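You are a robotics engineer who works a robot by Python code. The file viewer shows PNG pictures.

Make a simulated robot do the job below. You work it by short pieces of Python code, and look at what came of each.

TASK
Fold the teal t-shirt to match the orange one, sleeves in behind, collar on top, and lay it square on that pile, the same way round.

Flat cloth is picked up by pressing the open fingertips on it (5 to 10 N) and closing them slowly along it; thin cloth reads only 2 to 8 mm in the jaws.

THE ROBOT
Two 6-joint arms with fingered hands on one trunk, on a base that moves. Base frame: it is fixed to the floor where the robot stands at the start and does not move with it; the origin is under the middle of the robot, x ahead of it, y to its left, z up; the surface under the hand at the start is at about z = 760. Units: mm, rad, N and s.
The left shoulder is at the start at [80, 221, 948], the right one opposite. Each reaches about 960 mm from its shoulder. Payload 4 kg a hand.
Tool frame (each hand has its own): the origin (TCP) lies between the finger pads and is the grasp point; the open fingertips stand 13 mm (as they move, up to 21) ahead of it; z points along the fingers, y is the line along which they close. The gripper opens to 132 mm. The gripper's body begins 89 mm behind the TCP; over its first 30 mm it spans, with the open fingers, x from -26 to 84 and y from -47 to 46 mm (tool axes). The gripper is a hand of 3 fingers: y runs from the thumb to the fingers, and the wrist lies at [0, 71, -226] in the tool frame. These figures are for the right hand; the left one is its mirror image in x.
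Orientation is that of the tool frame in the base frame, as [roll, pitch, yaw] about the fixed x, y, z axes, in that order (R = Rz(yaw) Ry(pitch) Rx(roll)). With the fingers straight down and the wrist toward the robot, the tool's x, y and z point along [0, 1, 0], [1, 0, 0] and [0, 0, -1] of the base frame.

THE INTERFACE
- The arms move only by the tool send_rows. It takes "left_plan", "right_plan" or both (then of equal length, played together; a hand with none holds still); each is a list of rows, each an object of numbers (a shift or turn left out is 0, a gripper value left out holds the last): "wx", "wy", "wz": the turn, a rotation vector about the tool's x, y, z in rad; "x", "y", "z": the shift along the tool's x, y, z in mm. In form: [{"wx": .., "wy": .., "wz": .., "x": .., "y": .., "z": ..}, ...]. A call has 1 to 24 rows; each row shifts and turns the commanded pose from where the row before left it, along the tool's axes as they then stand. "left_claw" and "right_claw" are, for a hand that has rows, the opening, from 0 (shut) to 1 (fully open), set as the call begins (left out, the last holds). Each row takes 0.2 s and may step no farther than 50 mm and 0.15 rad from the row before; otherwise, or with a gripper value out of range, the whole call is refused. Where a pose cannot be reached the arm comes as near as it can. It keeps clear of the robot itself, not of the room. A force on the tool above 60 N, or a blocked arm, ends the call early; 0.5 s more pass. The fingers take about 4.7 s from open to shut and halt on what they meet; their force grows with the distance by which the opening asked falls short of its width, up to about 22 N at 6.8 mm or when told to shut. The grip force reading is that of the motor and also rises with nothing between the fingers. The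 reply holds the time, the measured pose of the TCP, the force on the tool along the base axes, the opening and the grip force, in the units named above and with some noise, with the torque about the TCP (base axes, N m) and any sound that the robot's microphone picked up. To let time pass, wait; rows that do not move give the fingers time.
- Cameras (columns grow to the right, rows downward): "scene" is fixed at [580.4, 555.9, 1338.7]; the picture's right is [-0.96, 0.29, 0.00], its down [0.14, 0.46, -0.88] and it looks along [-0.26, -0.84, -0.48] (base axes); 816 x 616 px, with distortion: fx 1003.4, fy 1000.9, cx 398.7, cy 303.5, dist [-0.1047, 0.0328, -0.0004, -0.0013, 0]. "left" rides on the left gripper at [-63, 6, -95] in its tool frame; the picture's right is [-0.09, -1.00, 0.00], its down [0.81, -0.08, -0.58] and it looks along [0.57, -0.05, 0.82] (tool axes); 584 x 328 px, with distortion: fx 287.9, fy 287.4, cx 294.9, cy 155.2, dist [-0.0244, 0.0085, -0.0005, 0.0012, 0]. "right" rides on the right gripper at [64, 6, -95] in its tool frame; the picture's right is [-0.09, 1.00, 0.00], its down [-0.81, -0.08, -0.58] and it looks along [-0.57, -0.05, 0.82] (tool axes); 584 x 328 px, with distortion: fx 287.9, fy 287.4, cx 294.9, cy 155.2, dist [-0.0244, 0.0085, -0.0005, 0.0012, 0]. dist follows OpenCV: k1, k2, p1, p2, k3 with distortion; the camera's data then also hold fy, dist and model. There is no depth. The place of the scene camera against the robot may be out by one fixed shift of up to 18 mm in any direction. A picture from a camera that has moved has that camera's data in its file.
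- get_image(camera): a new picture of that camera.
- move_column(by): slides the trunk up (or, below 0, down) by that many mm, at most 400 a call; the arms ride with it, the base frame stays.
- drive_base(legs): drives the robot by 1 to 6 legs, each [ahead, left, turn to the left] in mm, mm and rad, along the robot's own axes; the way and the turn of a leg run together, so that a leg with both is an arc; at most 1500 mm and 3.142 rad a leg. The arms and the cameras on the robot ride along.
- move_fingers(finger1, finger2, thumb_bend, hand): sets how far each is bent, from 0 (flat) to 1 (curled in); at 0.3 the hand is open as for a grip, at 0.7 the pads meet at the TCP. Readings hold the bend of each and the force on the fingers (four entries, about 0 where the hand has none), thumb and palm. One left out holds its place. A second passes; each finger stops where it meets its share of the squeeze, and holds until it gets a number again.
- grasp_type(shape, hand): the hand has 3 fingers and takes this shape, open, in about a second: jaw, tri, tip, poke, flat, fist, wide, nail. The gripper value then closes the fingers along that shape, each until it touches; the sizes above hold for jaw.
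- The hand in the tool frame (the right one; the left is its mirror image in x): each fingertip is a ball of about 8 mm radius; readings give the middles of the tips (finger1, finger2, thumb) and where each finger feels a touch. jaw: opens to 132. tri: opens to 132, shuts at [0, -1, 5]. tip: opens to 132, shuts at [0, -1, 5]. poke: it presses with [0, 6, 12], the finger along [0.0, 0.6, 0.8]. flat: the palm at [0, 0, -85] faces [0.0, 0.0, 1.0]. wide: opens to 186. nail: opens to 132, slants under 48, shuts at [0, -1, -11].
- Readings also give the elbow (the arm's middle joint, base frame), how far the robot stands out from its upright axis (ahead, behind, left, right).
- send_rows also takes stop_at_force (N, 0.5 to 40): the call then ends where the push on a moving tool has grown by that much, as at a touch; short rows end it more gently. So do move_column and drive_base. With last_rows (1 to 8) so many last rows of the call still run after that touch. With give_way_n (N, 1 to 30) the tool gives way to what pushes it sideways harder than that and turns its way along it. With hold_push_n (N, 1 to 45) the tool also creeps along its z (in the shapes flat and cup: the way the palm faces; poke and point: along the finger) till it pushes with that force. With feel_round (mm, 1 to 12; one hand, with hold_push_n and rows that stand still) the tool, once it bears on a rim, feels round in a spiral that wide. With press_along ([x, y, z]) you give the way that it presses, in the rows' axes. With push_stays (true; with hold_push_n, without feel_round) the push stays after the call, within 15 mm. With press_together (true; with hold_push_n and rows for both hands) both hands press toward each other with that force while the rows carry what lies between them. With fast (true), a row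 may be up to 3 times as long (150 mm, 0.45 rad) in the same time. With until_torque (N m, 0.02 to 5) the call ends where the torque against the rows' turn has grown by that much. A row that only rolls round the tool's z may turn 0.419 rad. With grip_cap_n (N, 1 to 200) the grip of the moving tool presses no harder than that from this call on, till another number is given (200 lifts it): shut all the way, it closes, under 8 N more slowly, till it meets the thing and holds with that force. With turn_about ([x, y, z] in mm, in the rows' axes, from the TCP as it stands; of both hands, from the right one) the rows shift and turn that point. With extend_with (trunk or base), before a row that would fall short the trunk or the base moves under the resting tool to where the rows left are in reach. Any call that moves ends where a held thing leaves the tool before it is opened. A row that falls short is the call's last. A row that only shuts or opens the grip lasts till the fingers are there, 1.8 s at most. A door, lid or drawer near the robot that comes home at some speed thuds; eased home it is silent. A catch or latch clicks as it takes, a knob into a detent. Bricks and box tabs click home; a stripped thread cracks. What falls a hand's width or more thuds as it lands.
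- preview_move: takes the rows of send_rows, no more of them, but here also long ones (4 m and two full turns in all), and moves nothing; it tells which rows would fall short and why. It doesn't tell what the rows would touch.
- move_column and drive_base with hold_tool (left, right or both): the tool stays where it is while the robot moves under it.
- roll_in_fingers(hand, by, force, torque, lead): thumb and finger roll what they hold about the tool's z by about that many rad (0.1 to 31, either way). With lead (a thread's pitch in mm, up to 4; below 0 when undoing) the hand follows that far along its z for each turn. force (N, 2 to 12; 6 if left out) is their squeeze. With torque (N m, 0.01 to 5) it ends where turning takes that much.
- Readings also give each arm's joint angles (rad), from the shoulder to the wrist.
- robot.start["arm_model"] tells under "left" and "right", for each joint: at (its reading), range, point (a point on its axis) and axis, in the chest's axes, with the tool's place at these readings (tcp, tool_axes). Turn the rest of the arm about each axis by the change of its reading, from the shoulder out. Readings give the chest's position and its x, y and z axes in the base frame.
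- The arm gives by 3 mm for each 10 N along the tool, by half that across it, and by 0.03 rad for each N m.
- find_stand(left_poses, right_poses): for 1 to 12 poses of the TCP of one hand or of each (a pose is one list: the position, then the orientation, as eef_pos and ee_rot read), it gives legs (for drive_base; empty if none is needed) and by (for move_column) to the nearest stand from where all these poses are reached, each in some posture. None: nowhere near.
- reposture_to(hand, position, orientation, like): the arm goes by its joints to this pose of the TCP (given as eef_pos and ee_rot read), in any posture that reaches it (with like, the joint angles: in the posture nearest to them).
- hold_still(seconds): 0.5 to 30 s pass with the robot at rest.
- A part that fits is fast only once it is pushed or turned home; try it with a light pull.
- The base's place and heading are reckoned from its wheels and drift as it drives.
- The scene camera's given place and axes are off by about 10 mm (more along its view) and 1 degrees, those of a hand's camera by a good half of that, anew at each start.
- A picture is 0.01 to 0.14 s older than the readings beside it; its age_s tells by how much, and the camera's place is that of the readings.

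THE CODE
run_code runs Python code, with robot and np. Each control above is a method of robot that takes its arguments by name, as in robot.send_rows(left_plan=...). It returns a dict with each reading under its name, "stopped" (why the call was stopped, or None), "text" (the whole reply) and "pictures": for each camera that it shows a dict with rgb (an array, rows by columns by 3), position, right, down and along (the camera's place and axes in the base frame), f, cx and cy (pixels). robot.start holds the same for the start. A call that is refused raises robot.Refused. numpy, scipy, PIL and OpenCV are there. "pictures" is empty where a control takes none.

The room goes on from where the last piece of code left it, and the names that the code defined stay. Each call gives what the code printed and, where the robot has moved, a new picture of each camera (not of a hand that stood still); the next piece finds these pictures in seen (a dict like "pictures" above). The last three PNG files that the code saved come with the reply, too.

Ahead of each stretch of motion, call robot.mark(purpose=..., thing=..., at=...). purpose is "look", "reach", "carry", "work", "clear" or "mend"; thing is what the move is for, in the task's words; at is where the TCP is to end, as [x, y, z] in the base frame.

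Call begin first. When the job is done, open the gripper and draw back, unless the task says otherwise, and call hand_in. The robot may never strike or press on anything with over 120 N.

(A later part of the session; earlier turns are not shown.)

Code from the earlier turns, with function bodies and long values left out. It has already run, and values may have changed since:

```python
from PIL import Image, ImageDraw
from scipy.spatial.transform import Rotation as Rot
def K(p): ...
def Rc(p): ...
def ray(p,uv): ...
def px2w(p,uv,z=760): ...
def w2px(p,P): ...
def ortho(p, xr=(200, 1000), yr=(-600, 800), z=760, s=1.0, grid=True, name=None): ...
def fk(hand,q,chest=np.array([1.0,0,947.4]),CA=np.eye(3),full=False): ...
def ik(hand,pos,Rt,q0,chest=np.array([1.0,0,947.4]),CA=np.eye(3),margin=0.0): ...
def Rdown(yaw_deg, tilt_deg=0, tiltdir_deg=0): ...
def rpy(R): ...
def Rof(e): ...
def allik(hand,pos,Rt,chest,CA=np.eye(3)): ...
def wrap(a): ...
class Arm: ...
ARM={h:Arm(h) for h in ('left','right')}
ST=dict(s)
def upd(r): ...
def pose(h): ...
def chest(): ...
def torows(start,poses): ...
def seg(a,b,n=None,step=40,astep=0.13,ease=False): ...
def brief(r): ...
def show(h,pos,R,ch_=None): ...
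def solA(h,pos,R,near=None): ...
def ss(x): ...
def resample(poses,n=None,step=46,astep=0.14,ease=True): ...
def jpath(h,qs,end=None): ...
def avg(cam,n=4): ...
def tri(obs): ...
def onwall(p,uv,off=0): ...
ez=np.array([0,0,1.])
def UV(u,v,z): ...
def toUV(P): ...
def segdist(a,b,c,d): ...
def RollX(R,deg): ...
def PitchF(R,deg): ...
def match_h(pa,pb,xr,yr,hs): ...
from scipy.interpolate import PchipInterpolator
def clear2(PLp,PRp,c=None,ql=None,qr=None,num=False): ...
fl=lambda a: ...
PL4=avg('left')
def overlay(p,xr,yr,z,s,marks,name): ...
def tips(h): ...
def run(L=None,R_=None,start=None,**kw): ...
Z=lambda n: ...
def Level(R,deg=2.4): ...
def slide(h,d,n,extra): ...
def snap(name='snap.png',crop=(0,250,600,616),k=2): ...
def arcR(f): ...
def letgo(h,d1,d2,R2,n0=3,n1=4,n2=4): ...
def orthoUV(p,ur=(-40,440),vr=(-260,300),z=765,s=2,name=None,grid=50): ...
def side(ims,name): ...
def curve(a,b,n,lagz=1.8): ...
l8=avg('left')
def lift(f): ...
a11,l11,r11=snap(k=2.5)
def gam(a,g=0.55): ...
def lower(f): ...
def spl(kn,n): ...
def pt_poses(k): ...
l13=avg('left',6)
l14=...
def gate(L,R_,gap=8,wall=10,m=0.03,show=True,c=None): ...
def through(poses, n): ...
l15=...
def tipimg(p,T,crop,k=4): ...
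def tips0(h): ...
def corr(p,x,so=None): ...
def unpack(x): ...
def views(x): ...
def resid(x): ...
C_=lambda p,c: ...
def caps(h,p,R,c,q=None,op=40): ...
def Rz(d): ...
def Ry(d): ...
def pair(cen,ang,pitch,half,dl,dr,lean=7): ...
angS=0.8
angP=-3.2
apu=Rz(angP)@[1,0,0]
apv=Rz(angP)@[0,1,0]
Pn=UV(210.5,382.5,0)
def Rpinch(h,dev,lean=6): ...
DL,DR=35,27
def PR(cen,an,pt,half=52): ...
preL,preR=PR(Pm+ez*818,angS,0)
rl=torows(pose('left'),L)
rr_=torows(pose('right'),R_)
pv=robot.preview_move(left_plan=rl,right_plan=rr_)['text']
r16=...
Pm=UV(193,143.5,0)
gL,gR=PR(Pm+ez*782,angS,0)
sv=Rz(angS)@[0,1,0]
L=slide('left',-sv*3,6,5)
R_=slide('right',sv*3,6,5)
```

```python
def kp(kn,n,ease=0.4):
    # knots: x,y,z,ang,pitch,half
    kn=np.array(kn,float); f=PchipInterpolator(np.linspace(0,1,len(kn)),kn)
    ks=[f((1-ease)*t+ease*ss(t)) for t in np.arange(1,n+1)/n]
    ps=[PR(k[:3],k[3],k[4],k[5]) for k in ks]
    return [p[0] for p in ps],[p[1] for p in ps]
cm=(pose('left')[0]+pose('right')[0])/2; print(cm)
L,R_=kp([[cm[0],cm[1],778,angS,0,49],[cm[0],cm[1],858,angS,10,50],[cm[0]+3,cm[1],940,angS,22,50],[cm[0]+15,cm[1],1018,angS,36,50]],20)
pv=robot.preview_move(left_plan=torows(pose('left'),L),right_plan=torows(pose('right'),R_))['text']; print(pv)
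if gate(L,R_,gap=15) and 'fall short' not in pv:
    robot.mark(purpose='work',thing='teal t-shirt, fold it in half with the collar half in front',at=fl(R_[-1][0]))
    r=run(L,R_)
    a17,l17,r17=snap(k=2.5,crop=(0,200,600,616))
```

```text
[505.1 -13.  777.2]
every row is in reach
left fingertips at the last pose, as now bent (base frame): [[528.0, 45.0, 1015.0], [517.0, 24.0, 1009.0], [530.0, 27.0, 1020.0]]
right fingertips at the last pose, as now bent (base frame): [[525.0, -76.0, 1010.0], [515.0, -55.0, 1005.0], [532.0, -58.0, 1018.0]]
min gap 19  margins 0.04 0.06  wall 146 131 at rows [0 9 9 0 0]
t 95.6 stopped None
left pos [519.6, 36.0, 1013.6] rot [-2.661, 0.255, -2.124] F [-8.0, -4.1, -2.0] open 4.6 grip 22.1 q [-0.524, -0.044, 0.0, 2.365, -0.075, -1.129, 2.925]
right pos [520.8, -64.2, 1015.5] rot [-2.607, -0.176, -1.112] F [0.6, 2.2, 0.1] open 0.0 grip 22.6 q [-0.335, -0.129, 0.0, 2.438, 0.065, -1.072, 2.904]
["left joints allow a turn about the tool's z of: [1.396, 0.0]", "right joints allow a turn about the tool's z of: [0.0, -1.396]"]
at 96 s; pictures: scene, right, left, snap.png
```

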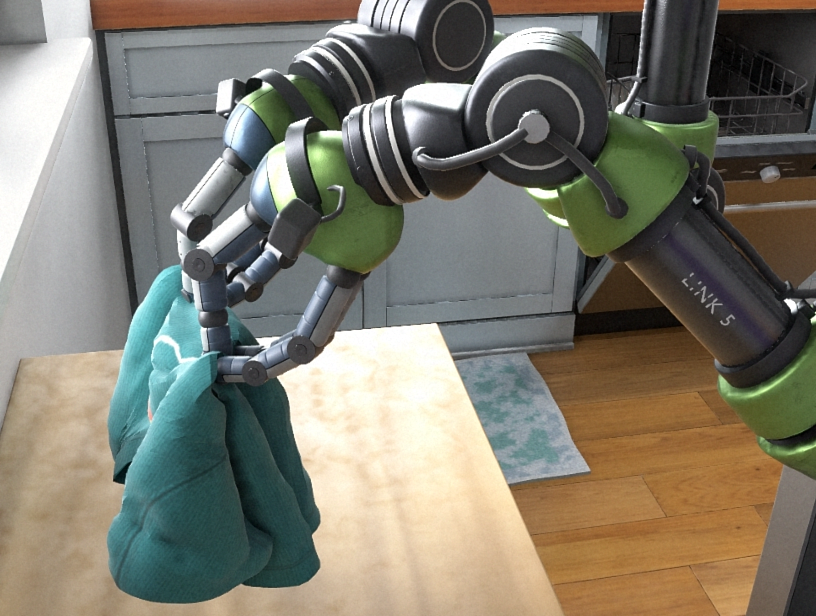

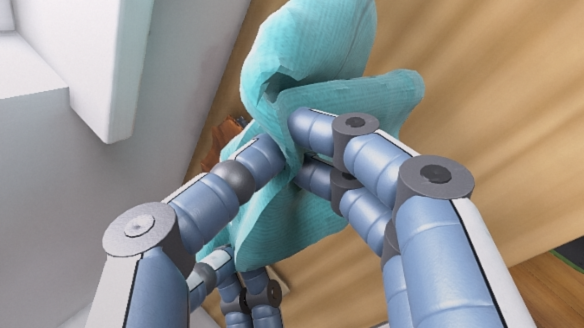

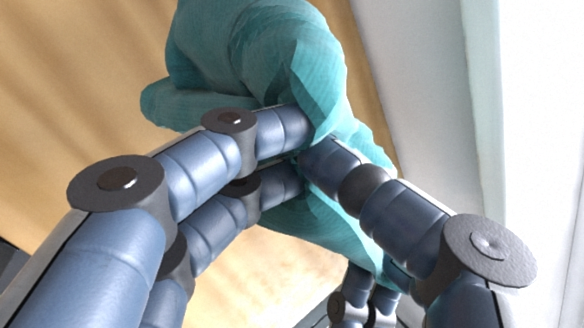

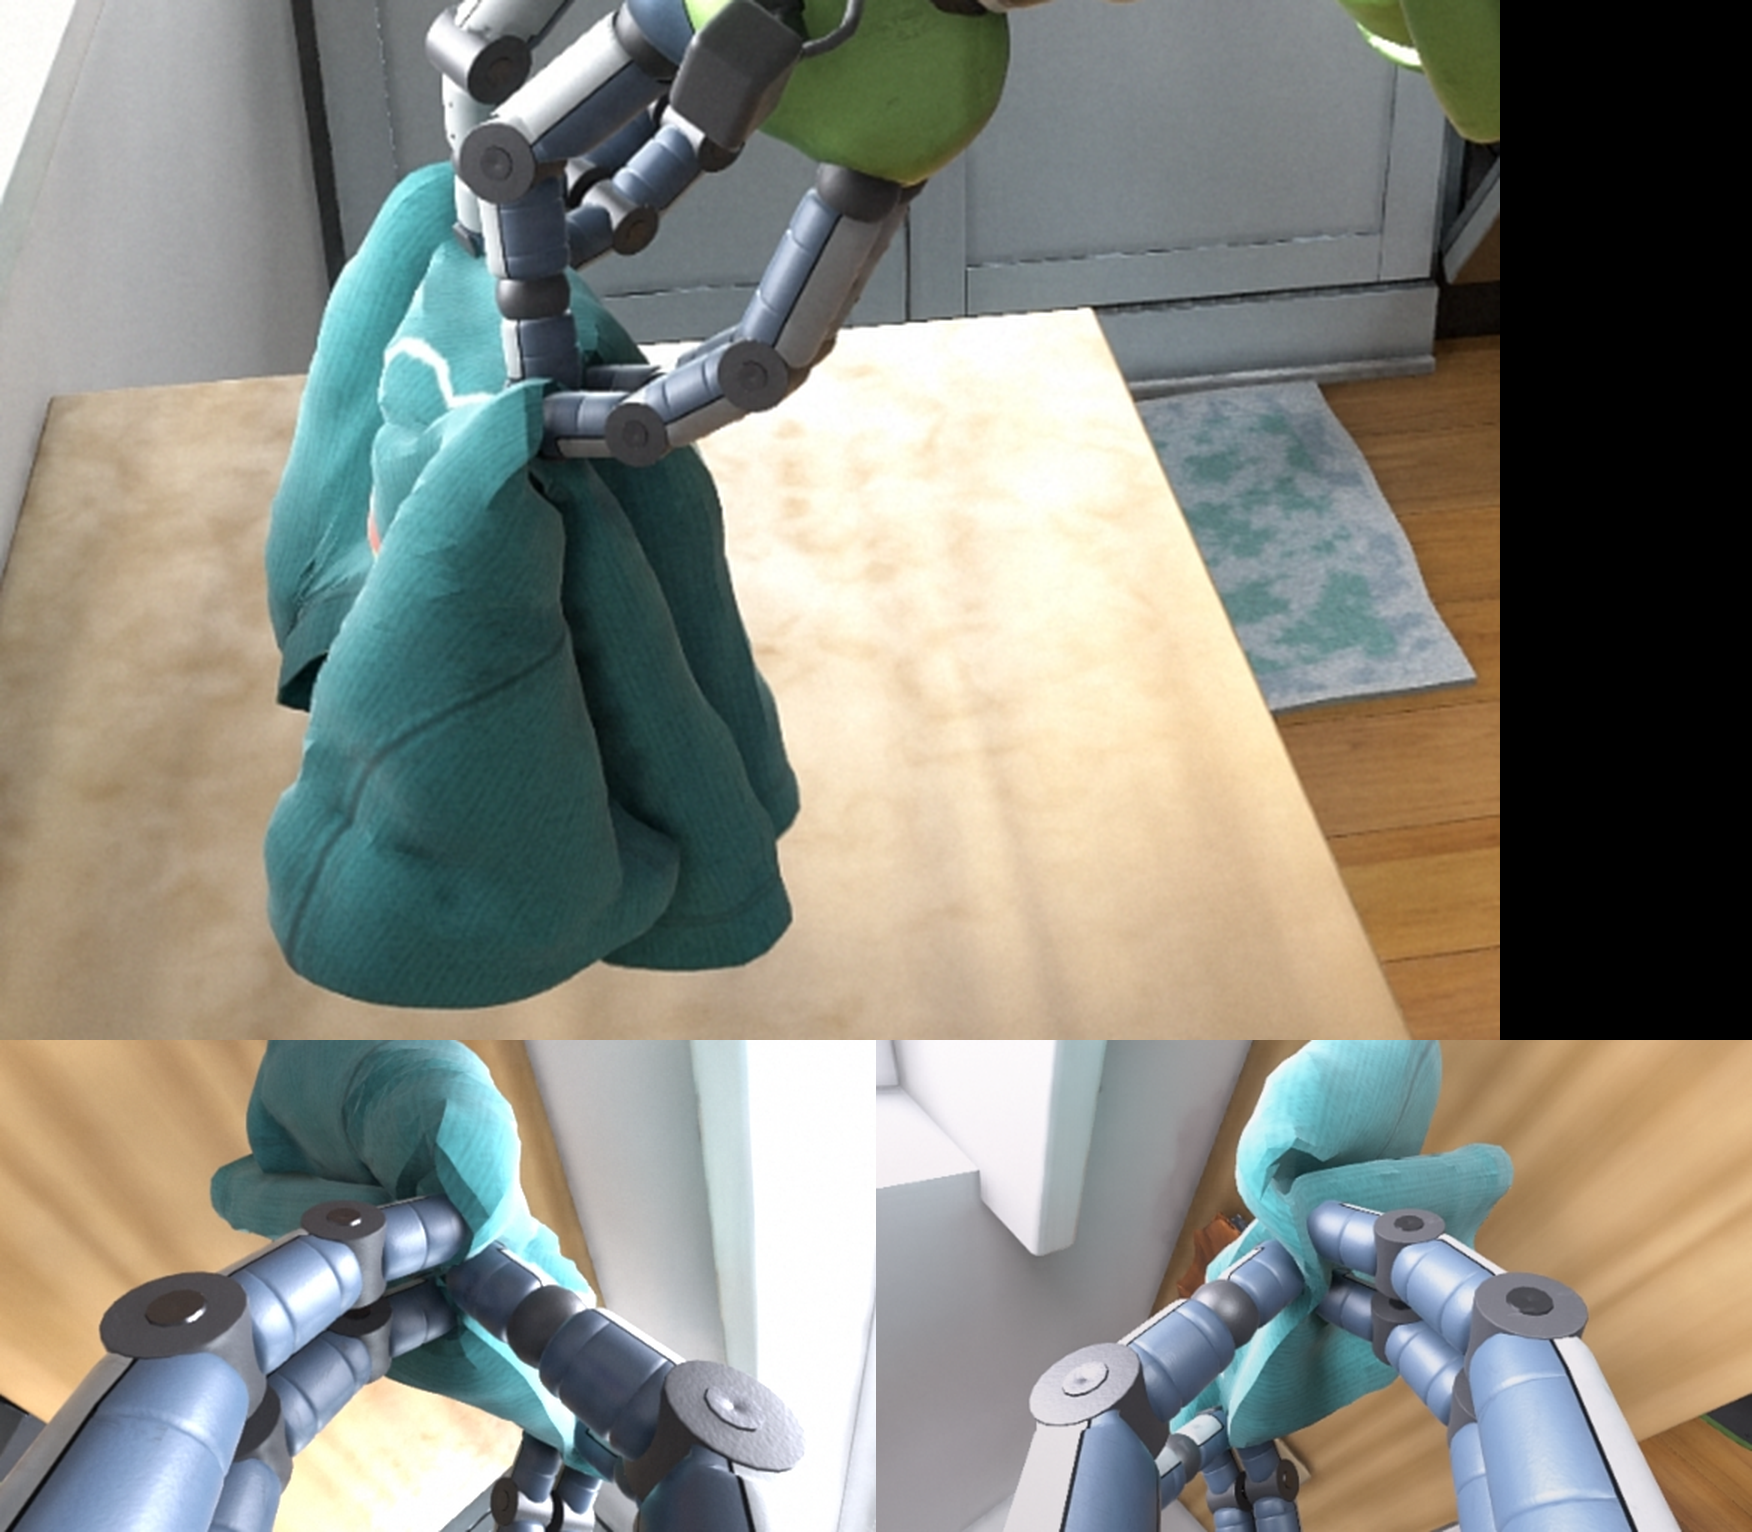

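```python
a17=avg('scene',6); l17=avg('left',6); r17=avg('right',6)
A17=C_(a17,'scene'); L17=C_(l17,'left'); R17=C_(r17,'right')
print('hem L',tri([(A17,(316,570)),(L17,(142,103))]))
print('hem R',tri([(A17,(318,522)),(R17,(421,82))]))
print('flap L corner',tri([(A17,(270,548)),(L17,(170,80))]))
def aty(p,uv,y):
    d=ray(p,[uv])[0]; o=p['position']; return o+d*(y-o[1])/d[1]
for nm,uv,ys in [('bottom of left shoulder',(170,603),(50,70,90)),('left front',(107,545),(30,50,70)),('collar R tip',(113,481),(-70,-50,-30)),('right front',(107,430),(-110,-90,-70)),('kite',(148,412),(-15,))]:
    print(nm,[aty(A17,uv,y).round().tolist() for y in ys])
Image.fromarray(gam(a17['rgb'][240:616,60:380],0.65)).resize((1120,1316),Image.LANCZOS).save('z1.png')
side([Image.fromarray(gam(l17['rgb'][0:328,120:430],0.8)).resize((868,918),Image.LANCZOS),Image.fromarray(gam(r17['rgb'][0:328,160:470],1.2)).resize((868,918),Image.LANCZOS)],'z2.png')
```

```text
hem L (array([479.6,  56.4, 853.3]), [array([-1.2,  0.2]), array([-1. ,  0.7])])
hem R (array([477.7, -61.4, 795. ]), [array([-28.9,   2.3]), array([17.6, 16.2])])
flap L corner (array([508.4,  61.1, 884.8]), [array([ 1.7, -0.1]), array([ 1.4, -0.7])])
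bottom of left shoulder [[578.0, 50.0, 842.0], [578.0, 70.0, 861.0], [578.0, 90.0, 881.0]]
left front [[613.0, 30.0, 885.0], [612.0, 50.0, 902.0], [610.0, 70.0, 919.0]]
collar R tip [[608.0, -70.0, 860.0], [607.0, -50.0, 875.0], [606.0, -30.0, 891.0]]
right front [[609.0, -110.0, 880.0], [608.0, -90.0, 894.0], [606.0, -70.0, 907.0]]
kite [[575.0, -15.0, 955.0]]
at 100 s; pictures: z1.png, z2.png
```

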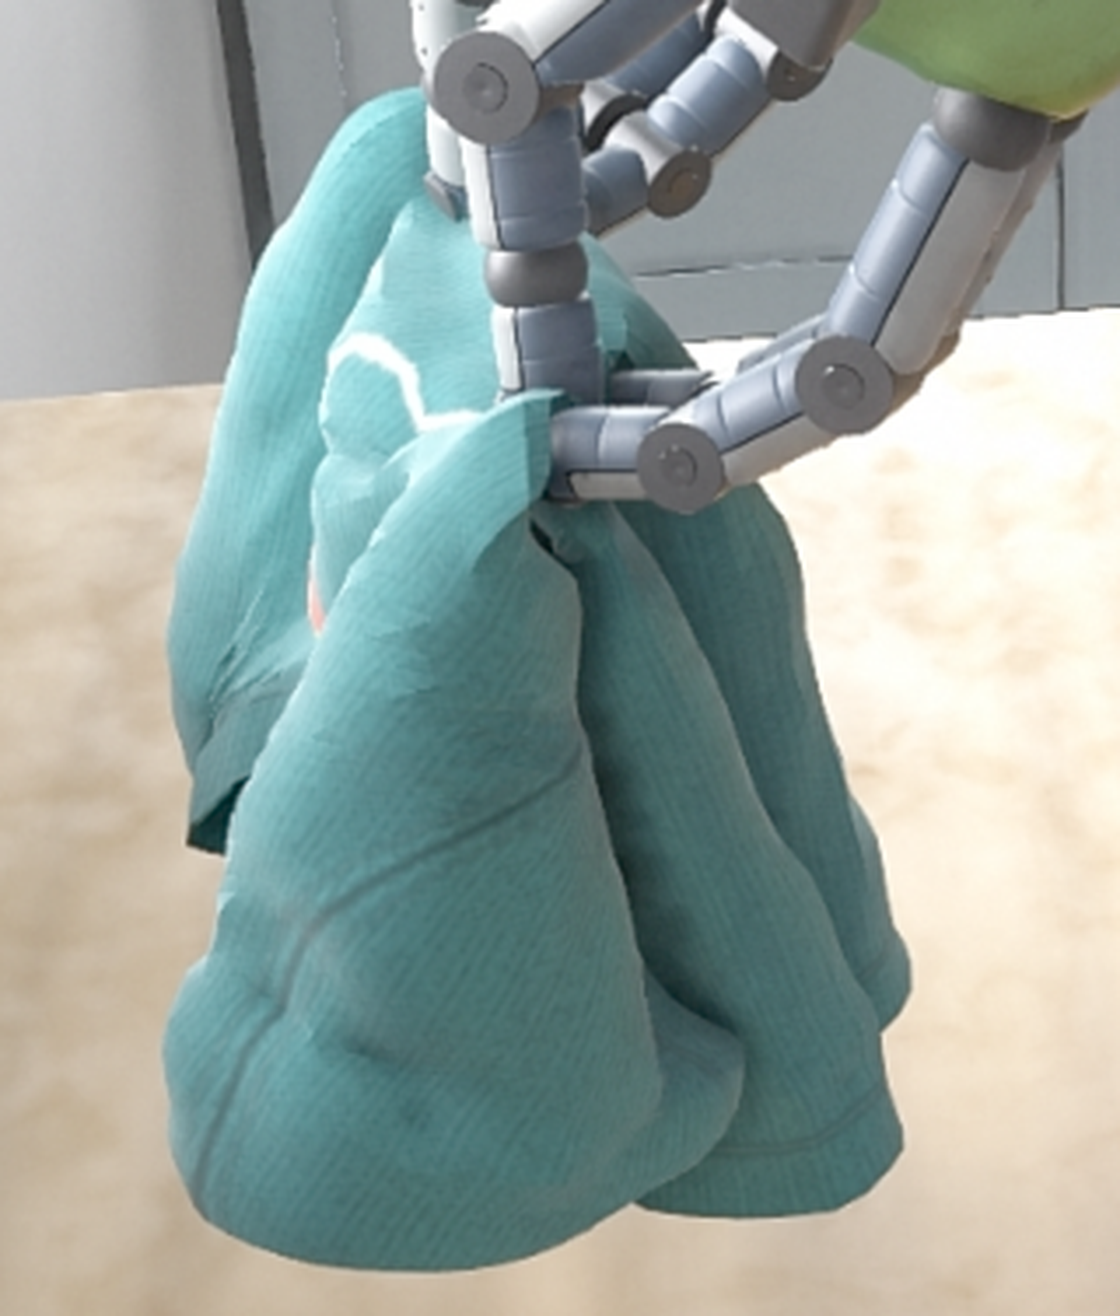

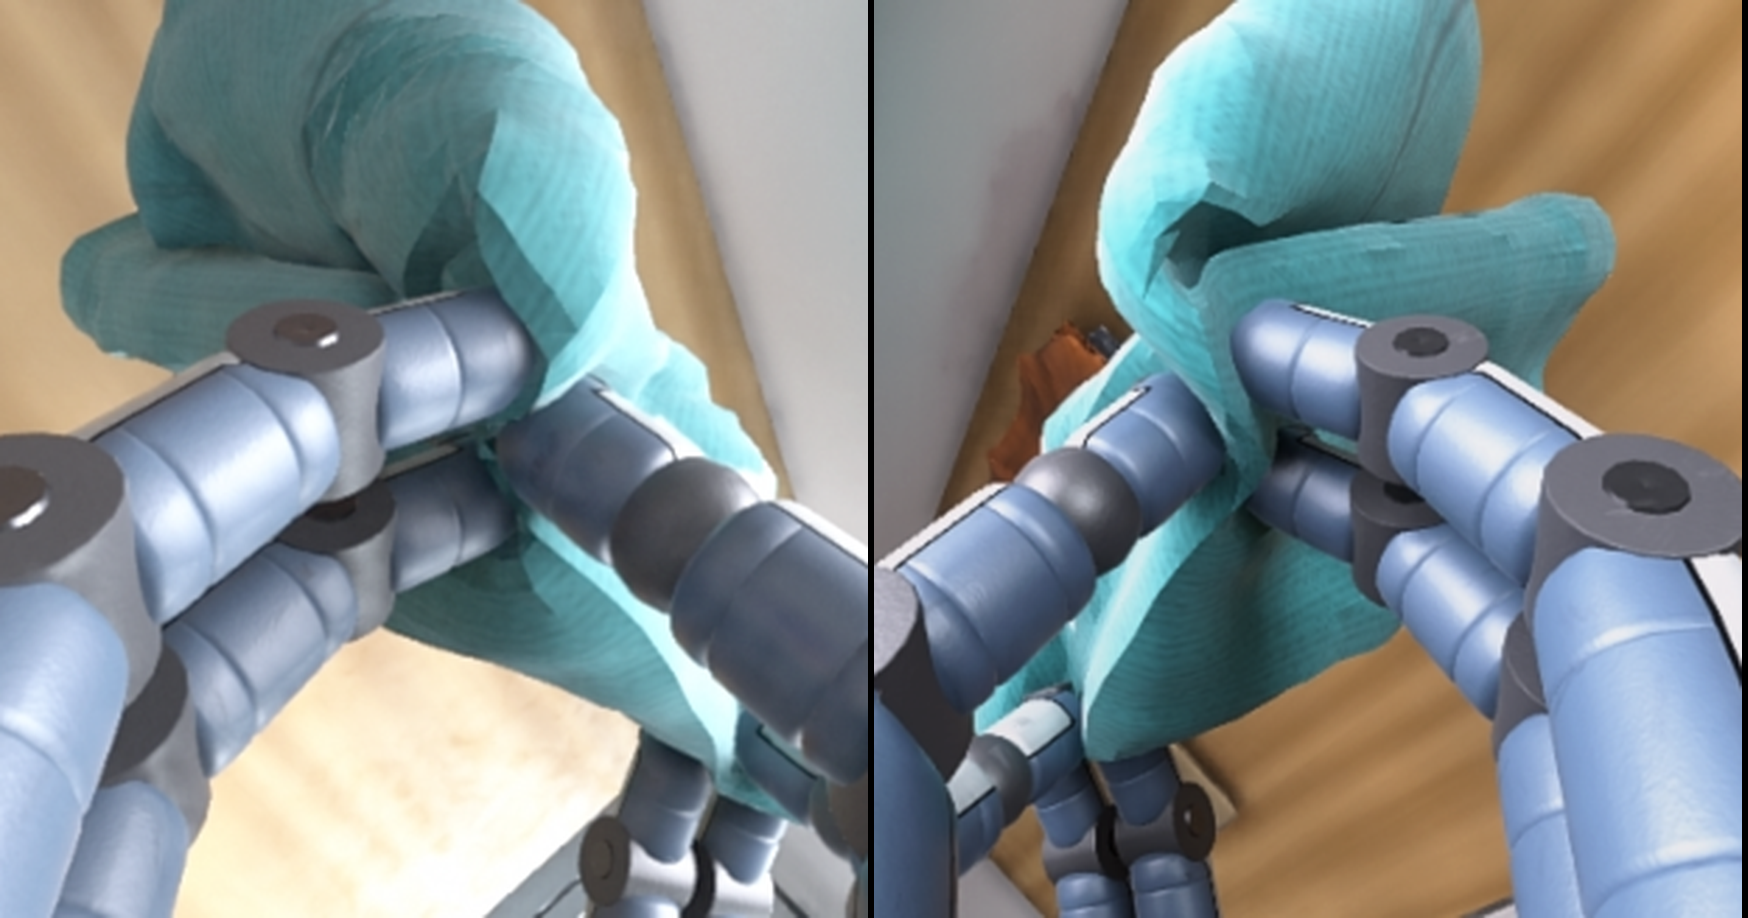

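```python
def kp2(kn,n,ease=0.4):
    # knots: x,y,z,ang,pitch,half,devL,devR
    kn=np.array(kn,float); f=PchipInterpolator(np.linspace(0,1,len(kn)),kn)
    ks=[f((1-ease)*t+ease*ss(t)) for t in np.arange(1,n+1)/n]
    ps=[pair(k[:3],k[3],k[4],k[5],k[6],k[7],6) for k in ks]
    return [p[0] for p in ps],[p[1] for p in ps]
def PP(du,dv=0): return list((Pn+apu*du+apv*dv)[:2])     # du from the pile's near edge
cm=(pose('left')[0]+pose('right')[0])/2; print(cm)
knC=[[cm[0],cm[1],1015,angS,36,50,35,27],[545,80,1014,0,42,51,27,24],[600,185,1010,-2,47,53,18,17],PP(140)+[1003,angP,50,55,14,13]]
L,R_=kp2(knC,18)
for a,b_ in list(zip(L,R_))[::2]+[(L[-1],R_[-1])]: print(a[0].round(),clear2(a,b_),solA('left',*a)[[5,6]].round(2).tolist(),solA('right',*b_)[[5,6]].round(2).tolist())
print('lay')
for du,z,pt in ((183,1000,52),(181,965,52),(135,958,54),(80,938,57),(35,900,60),(8,855,63),(-3,816,66)):
    a,b_=pair(PP(du)+[z],angP,pt,55,14,13,6); _,_,pts=fk('left',solA('left',*a),chest()[0],np.eye(3),True)
    print(du,z,clear2(a,b_),'wrist z',pts[5][2].round(),'knuckle',(a[0]+a[1]@[0,45,-45]).round())
```

```text
[ 520.2  -14.1 1014.5]
[ 521.   46. 1015.] gap 20 buckle/buckle mL 0.09 mR 0.07 wall 157 147 [-1.09, 2.91] [-1.05, 2.93]
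[ 526.   72. 1015.] gap 20 buckle/buckle mL 0.13 mR -0.01 wall 154 145 [-1.03, 2.87] [-1.0, 3.01]
[ 536.  104. 1014.] gap 20 buckle/buckle mL 0.16 mR -0.13 wall 149 140 [-0.96, 2.81] [-0.95, 3.13]
[ 549.  142. 1014.] gap 20 buckle/buckle mL 0.17 mR -0.01 wall 143 133 [-0.9, 2.71] [-0.91, -3.02]
[ 569.  191. 1012.] gap 21 buckle/buckle mL 0.22 mR 0.18 wall 148 119 [-0.86, 2.57] [-0.88, -2.82]
[ 595.  232. 1011.] gap 22 buckle/buckle mL 0.30 mR 0.36 wall 150 106 [-0.84, 2.46] [-0.85, -2.64]
[ 622.  251. 1008.] gap 24 buckle/buckle mL 0.38 mR 0.47 wall 125 92 [-0.81, 2.41] [-0.81, -2.53]
[ 650.  264. 1006.] gap 25 buckle/buckle mL 0.48 mR 0.56 wall 98 79 [-0.78, 2.37] [-0.77, -2.44]
[ 676.  270. 1004.] gap 26 buckle/buckle mL 0.56 mR 0.62 wall 73 63 [-0.74, 2.34] [-0.73, -2.38]
[ 687.  271. 1003.] gap 26 buckle/buckle mL 0.60 mR 0.65 wall 62 56 [-0.73, 2.33] [-0.71, -2.36]
lay
183 1000 gap 26 buckle/buckle mL 0.74 mR 0.73 wall 20 16 wrist z 1095.0 knuckle [669. 287. 996.]
181 965 gap 26 buckle/buckle mL 0.81 mR 0.88 wall 22 18 wrist z 1060.0 knuckle [667. 287. 961.]
135 958 gap 26 buckle/buckle mL 0.69 mR 0.94 wall 69 58 wrist z 1046.0 knuckle [622. 290. 952.]
80 938 gap 26 buckle/buckle mL 0.61 mR 1.01 wall 125 95 wrist z 1014.0 knuckle [567. 293. 928.]
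35 900 gap 26 buckle/buckle mL 0.64 mR 0.92 wall 171 135 wrist z 964.0 knuckle [523. 295. 887.]
8 855 gap 26 buckle/buckle mL 0.77 mR 0.86 wall 200 169 wrist z 907.0 knuckle [497. 297. 839.]
-3 816 gap 26 buckle/buckle mL 0.73 mR 0.82 wall 212 195 wrist z 856.0 knuckle [486. 297. 797.]
at 100 s; pictures: none, as the robot has not moved
```

```python
ims=[Image.fromarray(gam(p_['rgb'],0.8)).resize((876,492),Image.LANCZOS) for p_ in (l11,l13,l14,l15,r16,r17)]
I=Image.new('RGB',(1752,1476))
for i,im in enumerate(ims): I.paste(im,((i%2)*876,(i//2)*492))
I.save('z1.png')
for z in (0,200,450,700):
    print(z,'l11',px2w(C_(l11,'left'),[(2,232),(28,262)],z)[:,:2].round().tolist(),'r16',px2w(C_(r16,'right'),[(412,277),(375,305)],z)[:,:2].round().tolist(),'r17',px2w(C_(r17,'right'),[(418,325)],z)[:,:2].round().tolist())
c0=chest()[0]
def j7(h,ps,c):
    so=[q for q in ARM[h].ik(ps[0],ps[1],c,lim=False) if abs(q[0])<1.87 and q[5]<0]; return round(so[0][6]%(2*np.pi),2)
for dy in (200,230):
  print('dy',dy)
  for du,z,pt in ((0,1012,40),(100,1005,48),(183,1000,52),(135,958,54),(80,938,57),(35,900,60),(8,855,63),(-3,816,66)):
    out=[]
    for dev in (30,22,15):
        a,b_=pair(PP(du)+[z],angP,pt,54,dev,dev,6); out.append((float(j7('left',a,c0+[20,dy,0])),float(j7('right',b_,c0+[20,dy,0]))))
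    print('  ',du,z,out,clear2(a,b_,c=c0+[20,dy,0]))
```

```text
0 l11 [[-481.0, 987.0], [-680.0, 996.0]] r16 [[-1008.0, 1334.0], [-1019.0, 1820.0]] r17 [[-204.0, 1108.0]]
200 l11 [[-289.0, 780.0], [-446.0, 787.0]] r16 [[-668.0, 1011.0], [-676.0, 1390.0]] r17 [[-78.0, 883.0]]
450 l11 [[-49.0, 520.0], [-152.0, 525.0]] r16 [[-242.0, 607.0], [-248.0, 853.0]] r17 [[80.0, 602.0]]
700 l11 [[191.0, 261.0], [142.0, 263.0]] r16 [[183.0, 204.0], [181.0, 316.0]] r17 [[237.0, 320.0]]
dy 200
   0 1012 [(2.79, 3.03), (2.99, 3.23), (3.17, 3.41)] gap 24 buckle/buckle mL -0.11 mR 0.13 wall 199 167
   100 1005 [(2.63, 2.89), (2.85, 3.13), (3.07, 3.35)] gap 24 buckle/buckle mL -0.07 mR 0.07 wall 102 87
   183 1000 [(2.49, 2.75), (2.72, 3.03), (2.98, 3.3)] gap 24 buckle/buckle mL 0.02 mR 0.02 wall 20 16
   135 958 [(2.41, 2.83), (2.71, 3.2), (3.05, 3.55)] gap 24 buckle/buckle mL -0.05 mR 0.27 wall 69 58
   80 938 [(2.34, 3.09), (2.76, 3.6), (3.33, 3.98)] gap 24 buckle/buckle mL 0.05 mR 0.59 wall 125 96
   35 900 [(1.83, 3.96), (4.35, 4.4), (4.86, 4.62)] gap 24 buckle/buckle mL 0.62 mR 0.63 wall 171 136
   8 855 [(6.14, 4.89), (5.73, 4.98), (5.56, 5.05)] gap 24 buckle/buckle mL 0.26 mR 0.76 wall 200 170
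   -3 816 [(5.93, 5.21), (5.79, 5.24), (5.72, 5.28)] gap 24 buckle/buckle mL 0.09 mR 0.54 wall 212 196
dy 230
   0 1012 [(2.89, 2.94), (3.09, 3.14), (3.27, 3.33)] gap 24 buckle/buckle mL -0.01 mR 0.05 wall 199 167
   100 1005 [(2.73, 2.78), (2.96, 3.02), (3.19, 3.24)] gap 24 buckle/buckle mL -0.09 mR -0.04 wall 102 87
   183 1000 [(2.59, 2.64), (2.85, 2.9), (3.11, 3.17)] gap 24 buckle/buckle mL -0.11 mR -0.11 wall 20 16
   135 958 [(2.57, 2.65), (2.91, 3.0), (3.27, 3.37)] gap 24 buckle/buckle mL -0.01 mR 0.09 wall 69 58
   80 938 [(2.63, 2.79), (3.14, 3.33), (3.68, 3.82)] gap 24 buckle/buckle mL 0.40 mR 0.54 wall 125 96
   35 900 [(3.0, 3.67), (4.36, 4.44), (4.68, 4.68)] gap 24 buckle/buckle mL 0.64 mR 0.60 wall 171 136
   8 855 [(5.49, 5.22), (5.33, 5.19), (5.29, 5.2)] gap 24 buckle/buckle mL 0.52 mR 0.62 wall 200 170
   -3 816 [(5.62, 5.45), (5.55, 5.42), (5.52, 5.42)] gap 24 buckle/buckle mL 0.29 mR 0.40 wall 212 196
at 100 s; pictures: z1.png
```

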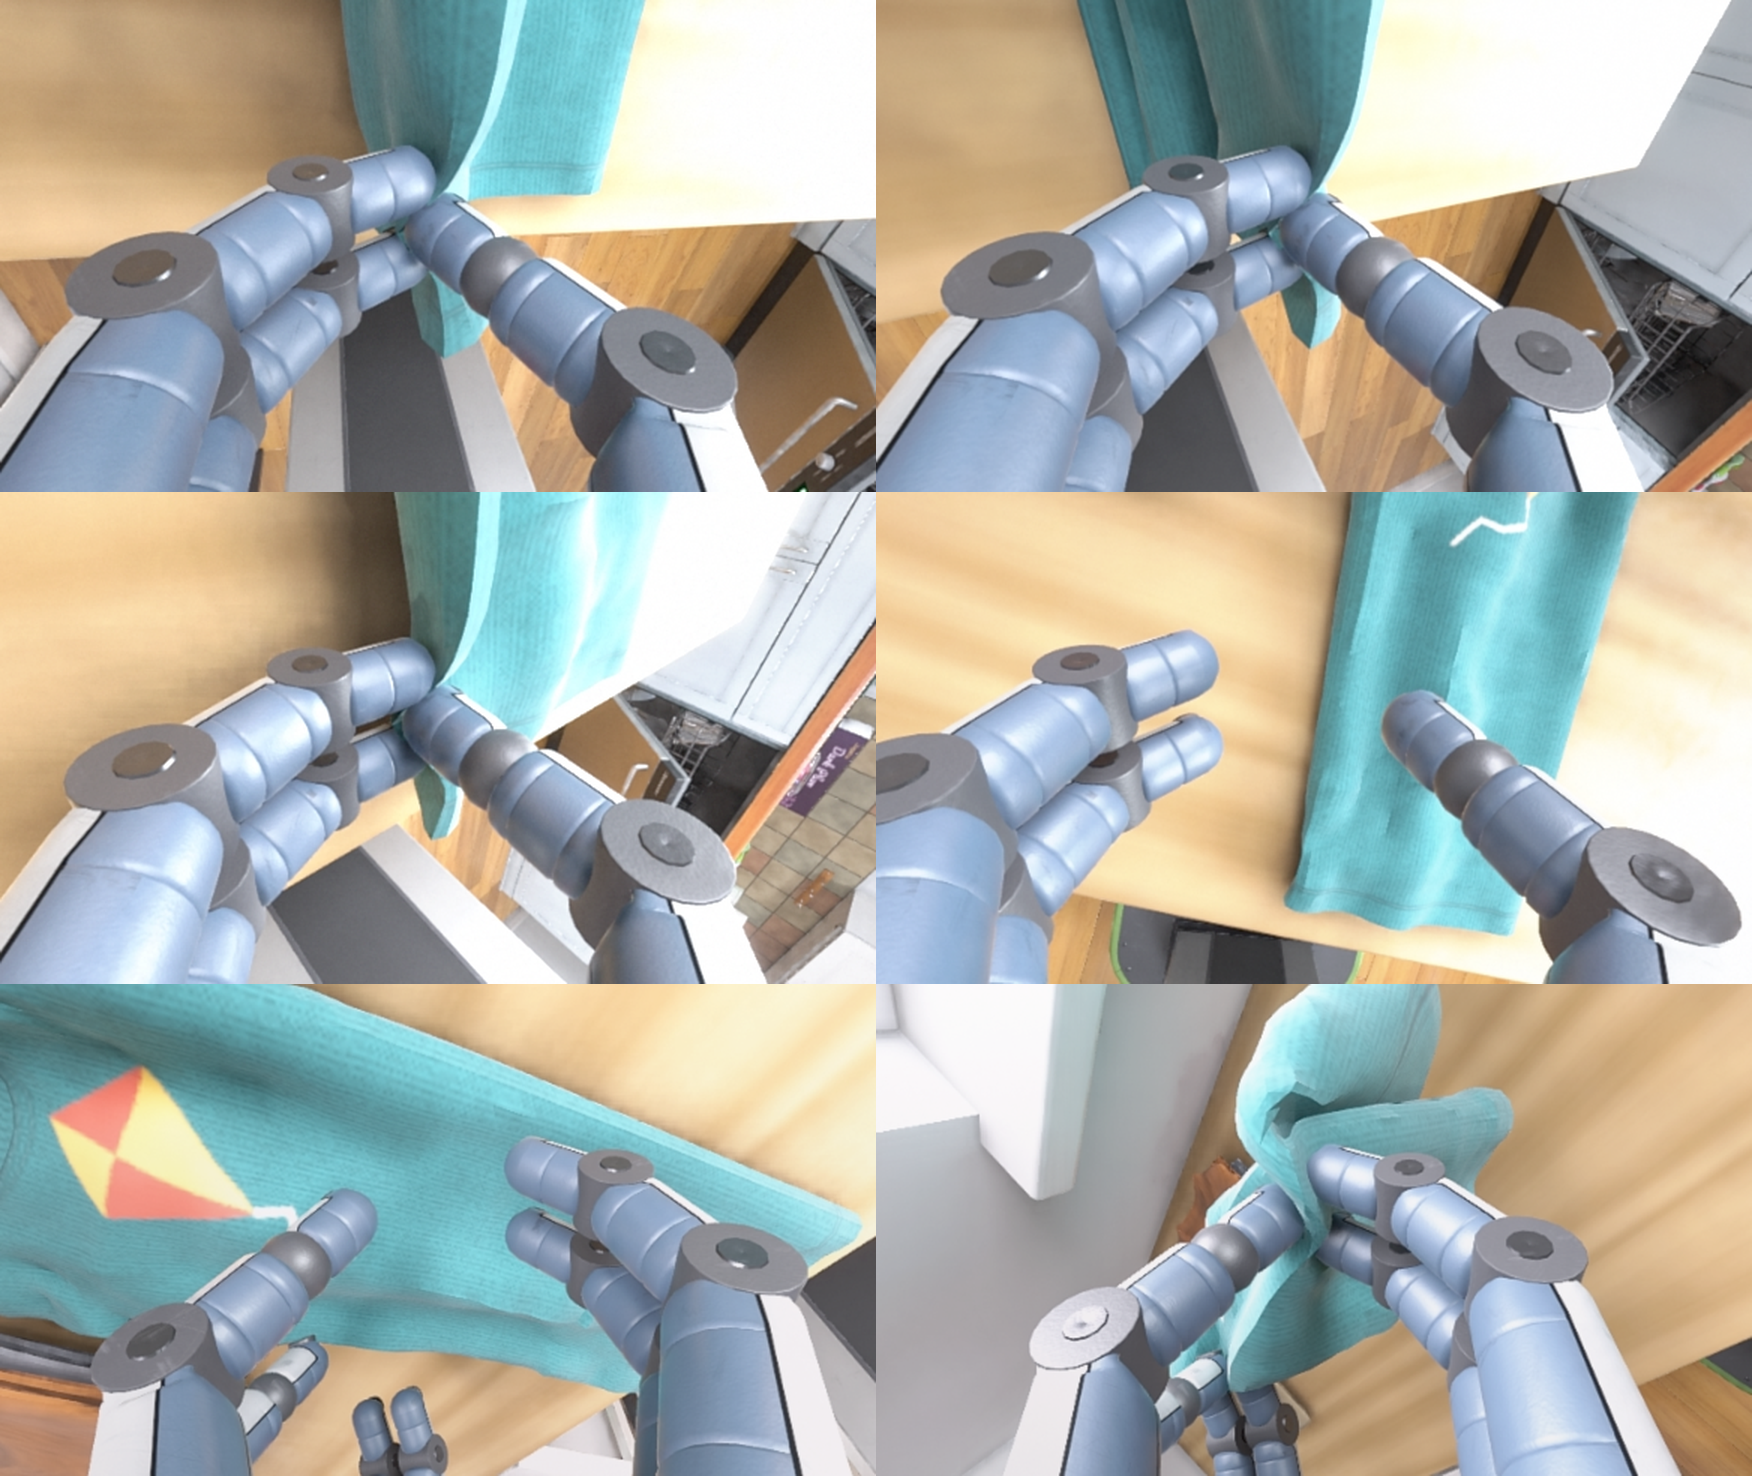

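```python
def track(h,poses,c,q0):
    qs=[]; q=np.array(q0,float)
    for p,R in poses:
        so=[x for x in ARM[h].ik(p,R,c,lim=False) if abs(x[0])<1.87]
        if not so: return None
        so=[np.r_[x[:4],q[4]+wrap(x[4]-q[4]),x[5],q[6]+wrap(x[6]-q[6])] for x in so]
        q=min(so,key=lambda x:np.abs(x-q).sum()); qs.append(q)
    return np.array(qs)
def layknots(pt0,pt1,dl,dr,dl1=None,dr1=None):
    dl1=dl if dl1 is None else dl1; dr1=dr if dr1 is None else dr1
    W=[(150,1003,0),(181,968,0),(135,958,.15),(80,938,.35),(35,900,.6),(8,855,.8),(-3,816,1)]
    return [PP(du)+[z,angP,pt0+(pt1-pt0)*f,54,dl+(dl1-dl)*f,dr+(dr1-dr)*f] for du,z,f in W]
res=[]
for dx in (-30,20):
 for dz in (0,-80,-130,-180):
  for pt0,pt1 in ((42,35),(45,48),(48,58)):
   for dev in (22,28,34):
    L,R_=kp2(layknots(pt0,pt1,dev,dev),16,0)
    c=c0+[dx,234,dz]; o=[]
    for h,ps in (('left',L),('right',R_)):
        q=track(h,ps,c,[0,0,0,2,0,-1,2.8])
        if q is None: o=None; break
        o.append((min(ARM[h].margin(x) for x in q),q[:,5].max(),np.abs(np.diff(q,axis=0)).max()))
    if o: o=np.array(o); res.append((dx,dz,pt0,pt1,dev,o[:,0].min(),o[:,1].max(),o[:,2].max()))
for x in res:
    if x[5]>0.04: print(x[:5],'margin %.2f  j6max %.2f  step %.2f'%x[5:])
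```

```text
(-30, 0, 42, 35, 28) margin 0.10  j6max -0.48  step 0.07
(-30, 0, 42, 35, 34) margin 0.31  j6max -0.52  step 0.07
(-30, 0, 45, 48, 34) margin 0.38  j6max -0.18  step 0.07
(-30, -80, 42, 35, 28) margin 0.08  j6max -0.71  step 0.07
(-30, -80, 42, 35, 34) margin 0.25  j6max -0.75  step 0.07
(-30, -80, 45, 48, 34) margin 0.30  j6max -0.41  step 0.08
(-30, -80, 48, 58, 34) margin 0.31  j6max -0.14  step 0.08
(-30, -130, 42, 35, 28) margin 0.08  j6max -0.87  step 0.07
(-30, -130, 42, 35, 34) margin 0.22  j6max -0.91  step 0.07
(-30, -130, 45, 48, 28) margin 0.06  j6max -0.52  step 0.08
(-30, -130, 45, 48, 34) margin 0.27  j6max -0.57  step 0.08
(-30, -130, 48, 58, 34) margin 0.30  j6max -0.29  step 0.08
(-30, -180, 42, 35, 28) margin 0.07  j6max -1.02  step 0.08
(-30, -180, 42, 35, 34) margin 0.20  j6max -1.06  step 0.08
(-30, -180, 45, 48, 28) margin 0.08  j6max -0.68  step 0.08
(-30, -180, 45, 48, 34) margin 0.23  j6max -0.73  step 0.08
(-30, -180, 48, 58, 34) margin 0.24  j6max -0.45  step 0.08
(20, 0, 42, 35, 34) margin 0.21  j6max -0.50  step 0.06
(20, -80, 42, 35, 34) margin 0.18  j6max -0.74  step 0.07
(20, -80, 45, 48, 34) margin 0.13  j6max -0.39  step 0.07
(20, -130, 42, 35, 34) margin 0.17  j6max -0.90  step 0.07
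(20, -130, 45, 48, 34) margin 0.15  j6max -0.54  step 0.07
(20, -180, 42, 35, 34) margin 0.12  j6max -1.07  step 0.07
(20, -180, 45, 48, 34) margin 0.10  j6max -0.71  step 0.08
(20, -180, 48, 58, 34) margin 0.11  j6max -0.42  step 0.09
at 100 s; pictures: none, as the robot has not moved
```

```python
def drawfoot(p,k=1.5):
    I=Image.fromarray(gam(p['rgb'],0.75)).resize((int(584*k),int(328*k)),Image.LANCZOS); d=ImageDraw.Draw(I)
    for z,col in ((0,(255,0,0)),(450,(0,0,255))):
        for a,b_ in (((-330,260),(-330,560)),((-330,560),(200,560)),((200,560),(200,260))):
            uv=w2px(p,[[a[0]+(b_[0]-a[0])*t,a[1]+(b_[1]-a[1])*t,z] for t in np.linspace(0,1,30)])*k
            for x,y in uv:
                if 0<=x<I.width and 0<=y<I.height: d.ellipse([x-2,y-2,x+2,y+2],fill=col)
    return I
ims=[drawfoot(C_(l11,'left')),drawfoot(C_(r17,'right')),drawfoot(C_(r16,'right')),drawfoot(C_(l15,'left')),drawfoot(C_(l8,'left')),drawfoot(C_(PL4,'left'))]
I=Image.new('RGB',(1752,1476))
for i,im in enumerate(ims): I.paste(im,((i%2)*876,(i//2)*492))
I.save('z1.png')
for z in (100,200,300): print(z,px2w(C_(l15,'left'),[(160,290),(160,320),(323,320)],z).round().tolist())
```

```text
100 [[-174.0, 270.0, 100.0], [-281.0, 255.0, 100.0], [-232.0, -301.0, 100.0]]
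200 [[-105.0, 252.0, 200.0], [-201.0, 238.0, 200.0], [-157.0, -256.0, 200.0]]
300 [[-36.0, 233.0, 300.0], [-120.0, 222.0, 300.0], [-82.0, -210.0, 300.0]]
at 100 s; pictures: z1.png
```

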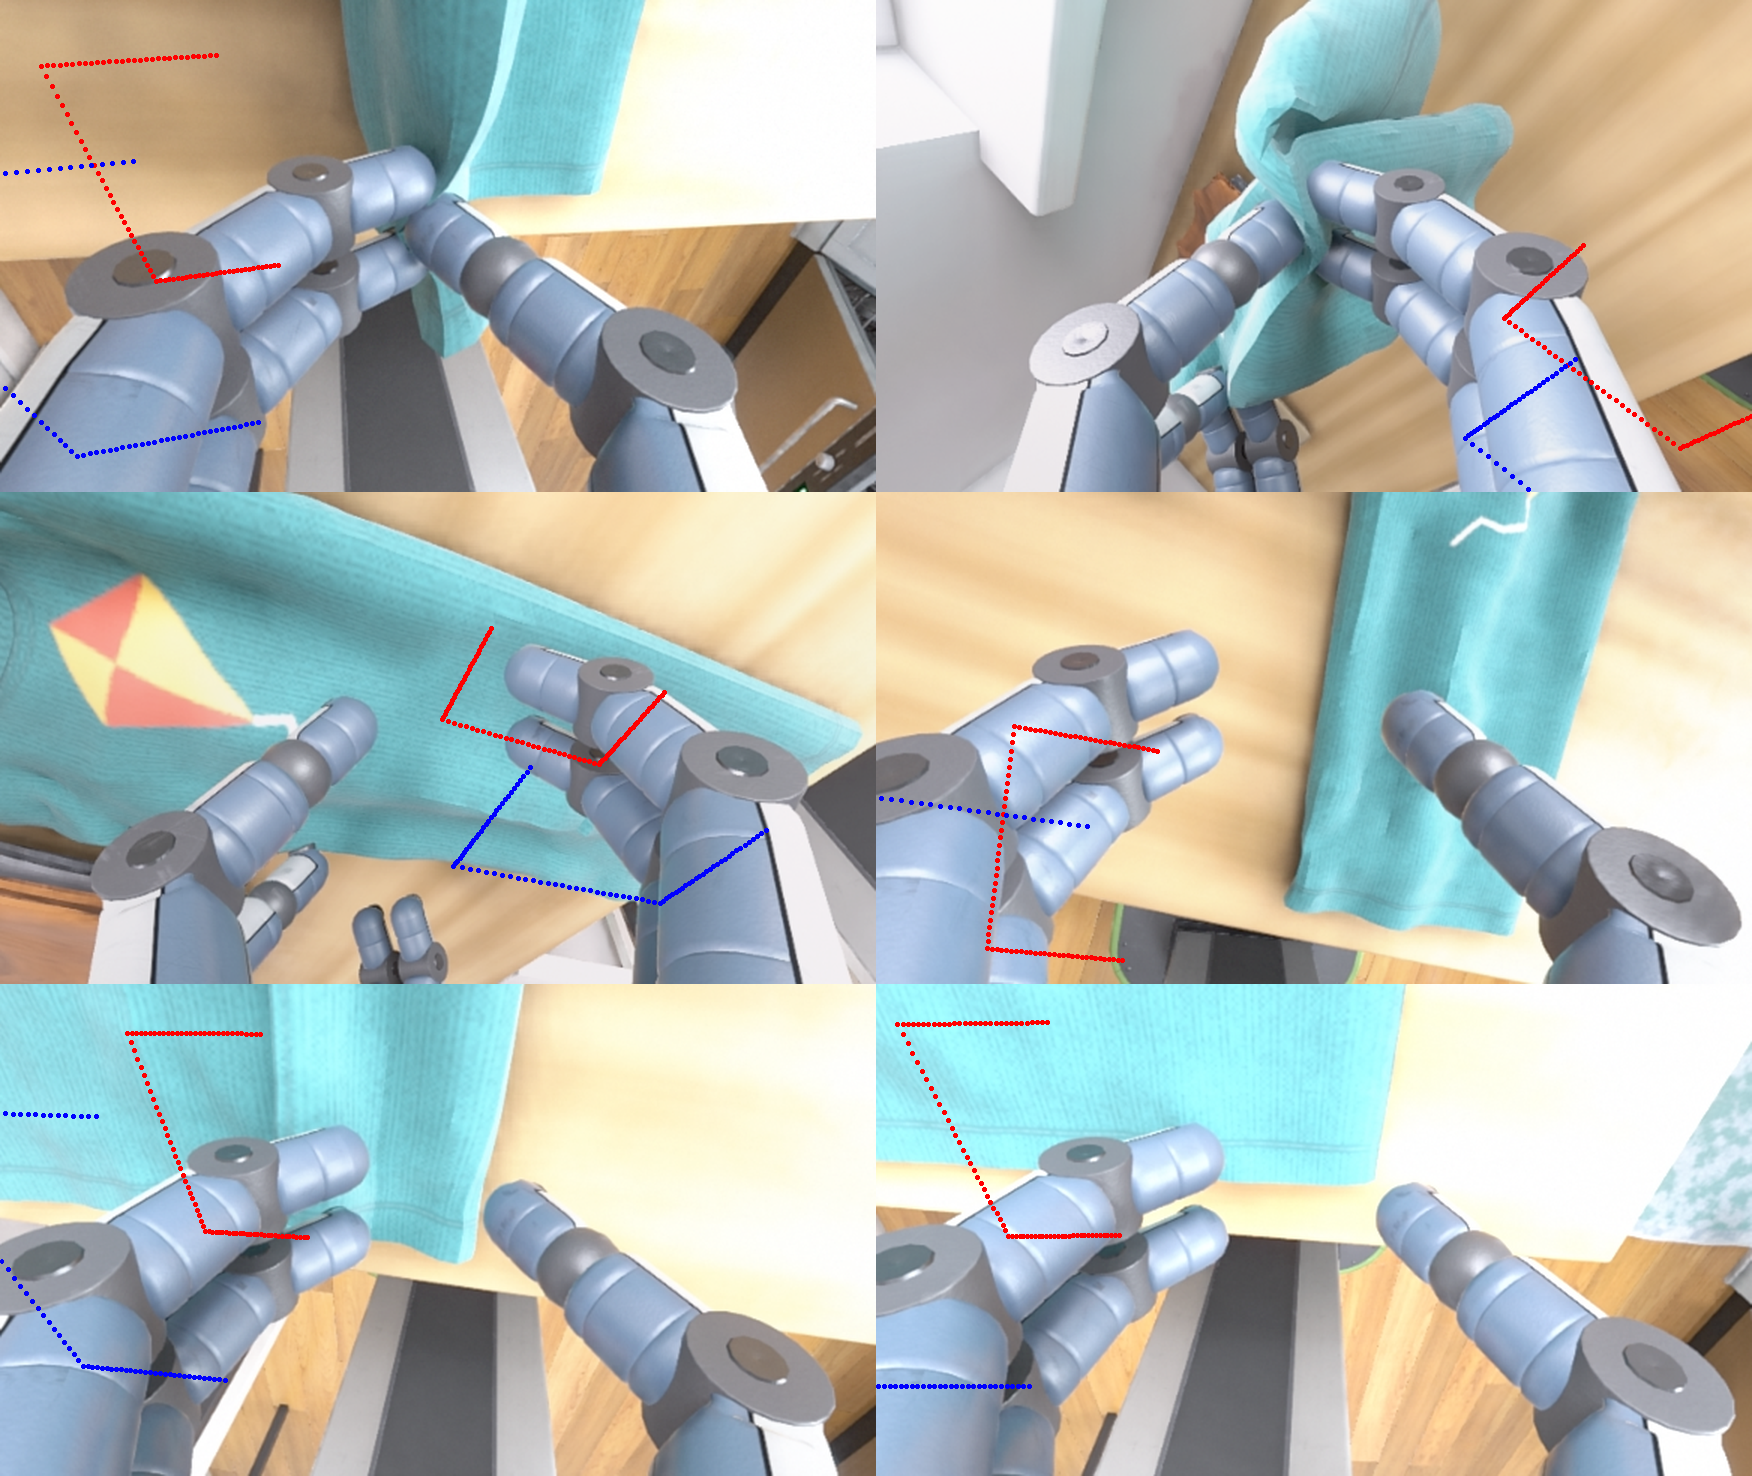

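```python
robot.mark(purpose='carry',thing='teal t-shirt, to the pile',at=fl(pose('right')[0]+[-28,234,0]))
r=brief(robot.drive_base(legs=[[-27,234,0]]))
print(r['robot x, y, heading'],r['chest position'])
a18=avg('scene',3); l18=avg('left',4); r18=avg('right',4)
side([orthoUV(C_(l18,'left'),ur=(100,460),vr=(220,560),z=793,s=2.4,grid=20),orthoUV(C_(r18,'right'),ur=(100,460),vr=(220,560),z=793,s=2.4,grid=20)],'m.png')
```

```text
t 103.8 stopped stopped in leg 1: the robot was blocked (the scanner: something stands in the base's way); the commanded pose is now the measured one
left pos [511.5, 103.8, 1013.9] rot [-2.661, 0.255, -2.122] F [-8.1, -4.5, -1.5] open 4.6 grip 22.3 q [-0.525, -0.042, 0.0, 2.365, -0.077, -1.131, 2.927]
right pos [513.2, 4.7, 1015.6] rot [-2.607, -0.176, -1.112] F [1.1, 0.6, 0.6] open 0.0 grip 22.0 q [-0.337, -0.127, 0.0, 2.436, 0.063, -1.072, 2.906]
['stops so far: 1', "stopped in leg 1: the robot was blocked (the scanner: something stands in the base's way); the commanded pose is now the measured one"]
[5.8, 79.3, 0.004] [9.8, 83.2, 1346.4]
at 104 s; pictures: scene, right, left, m.png
```

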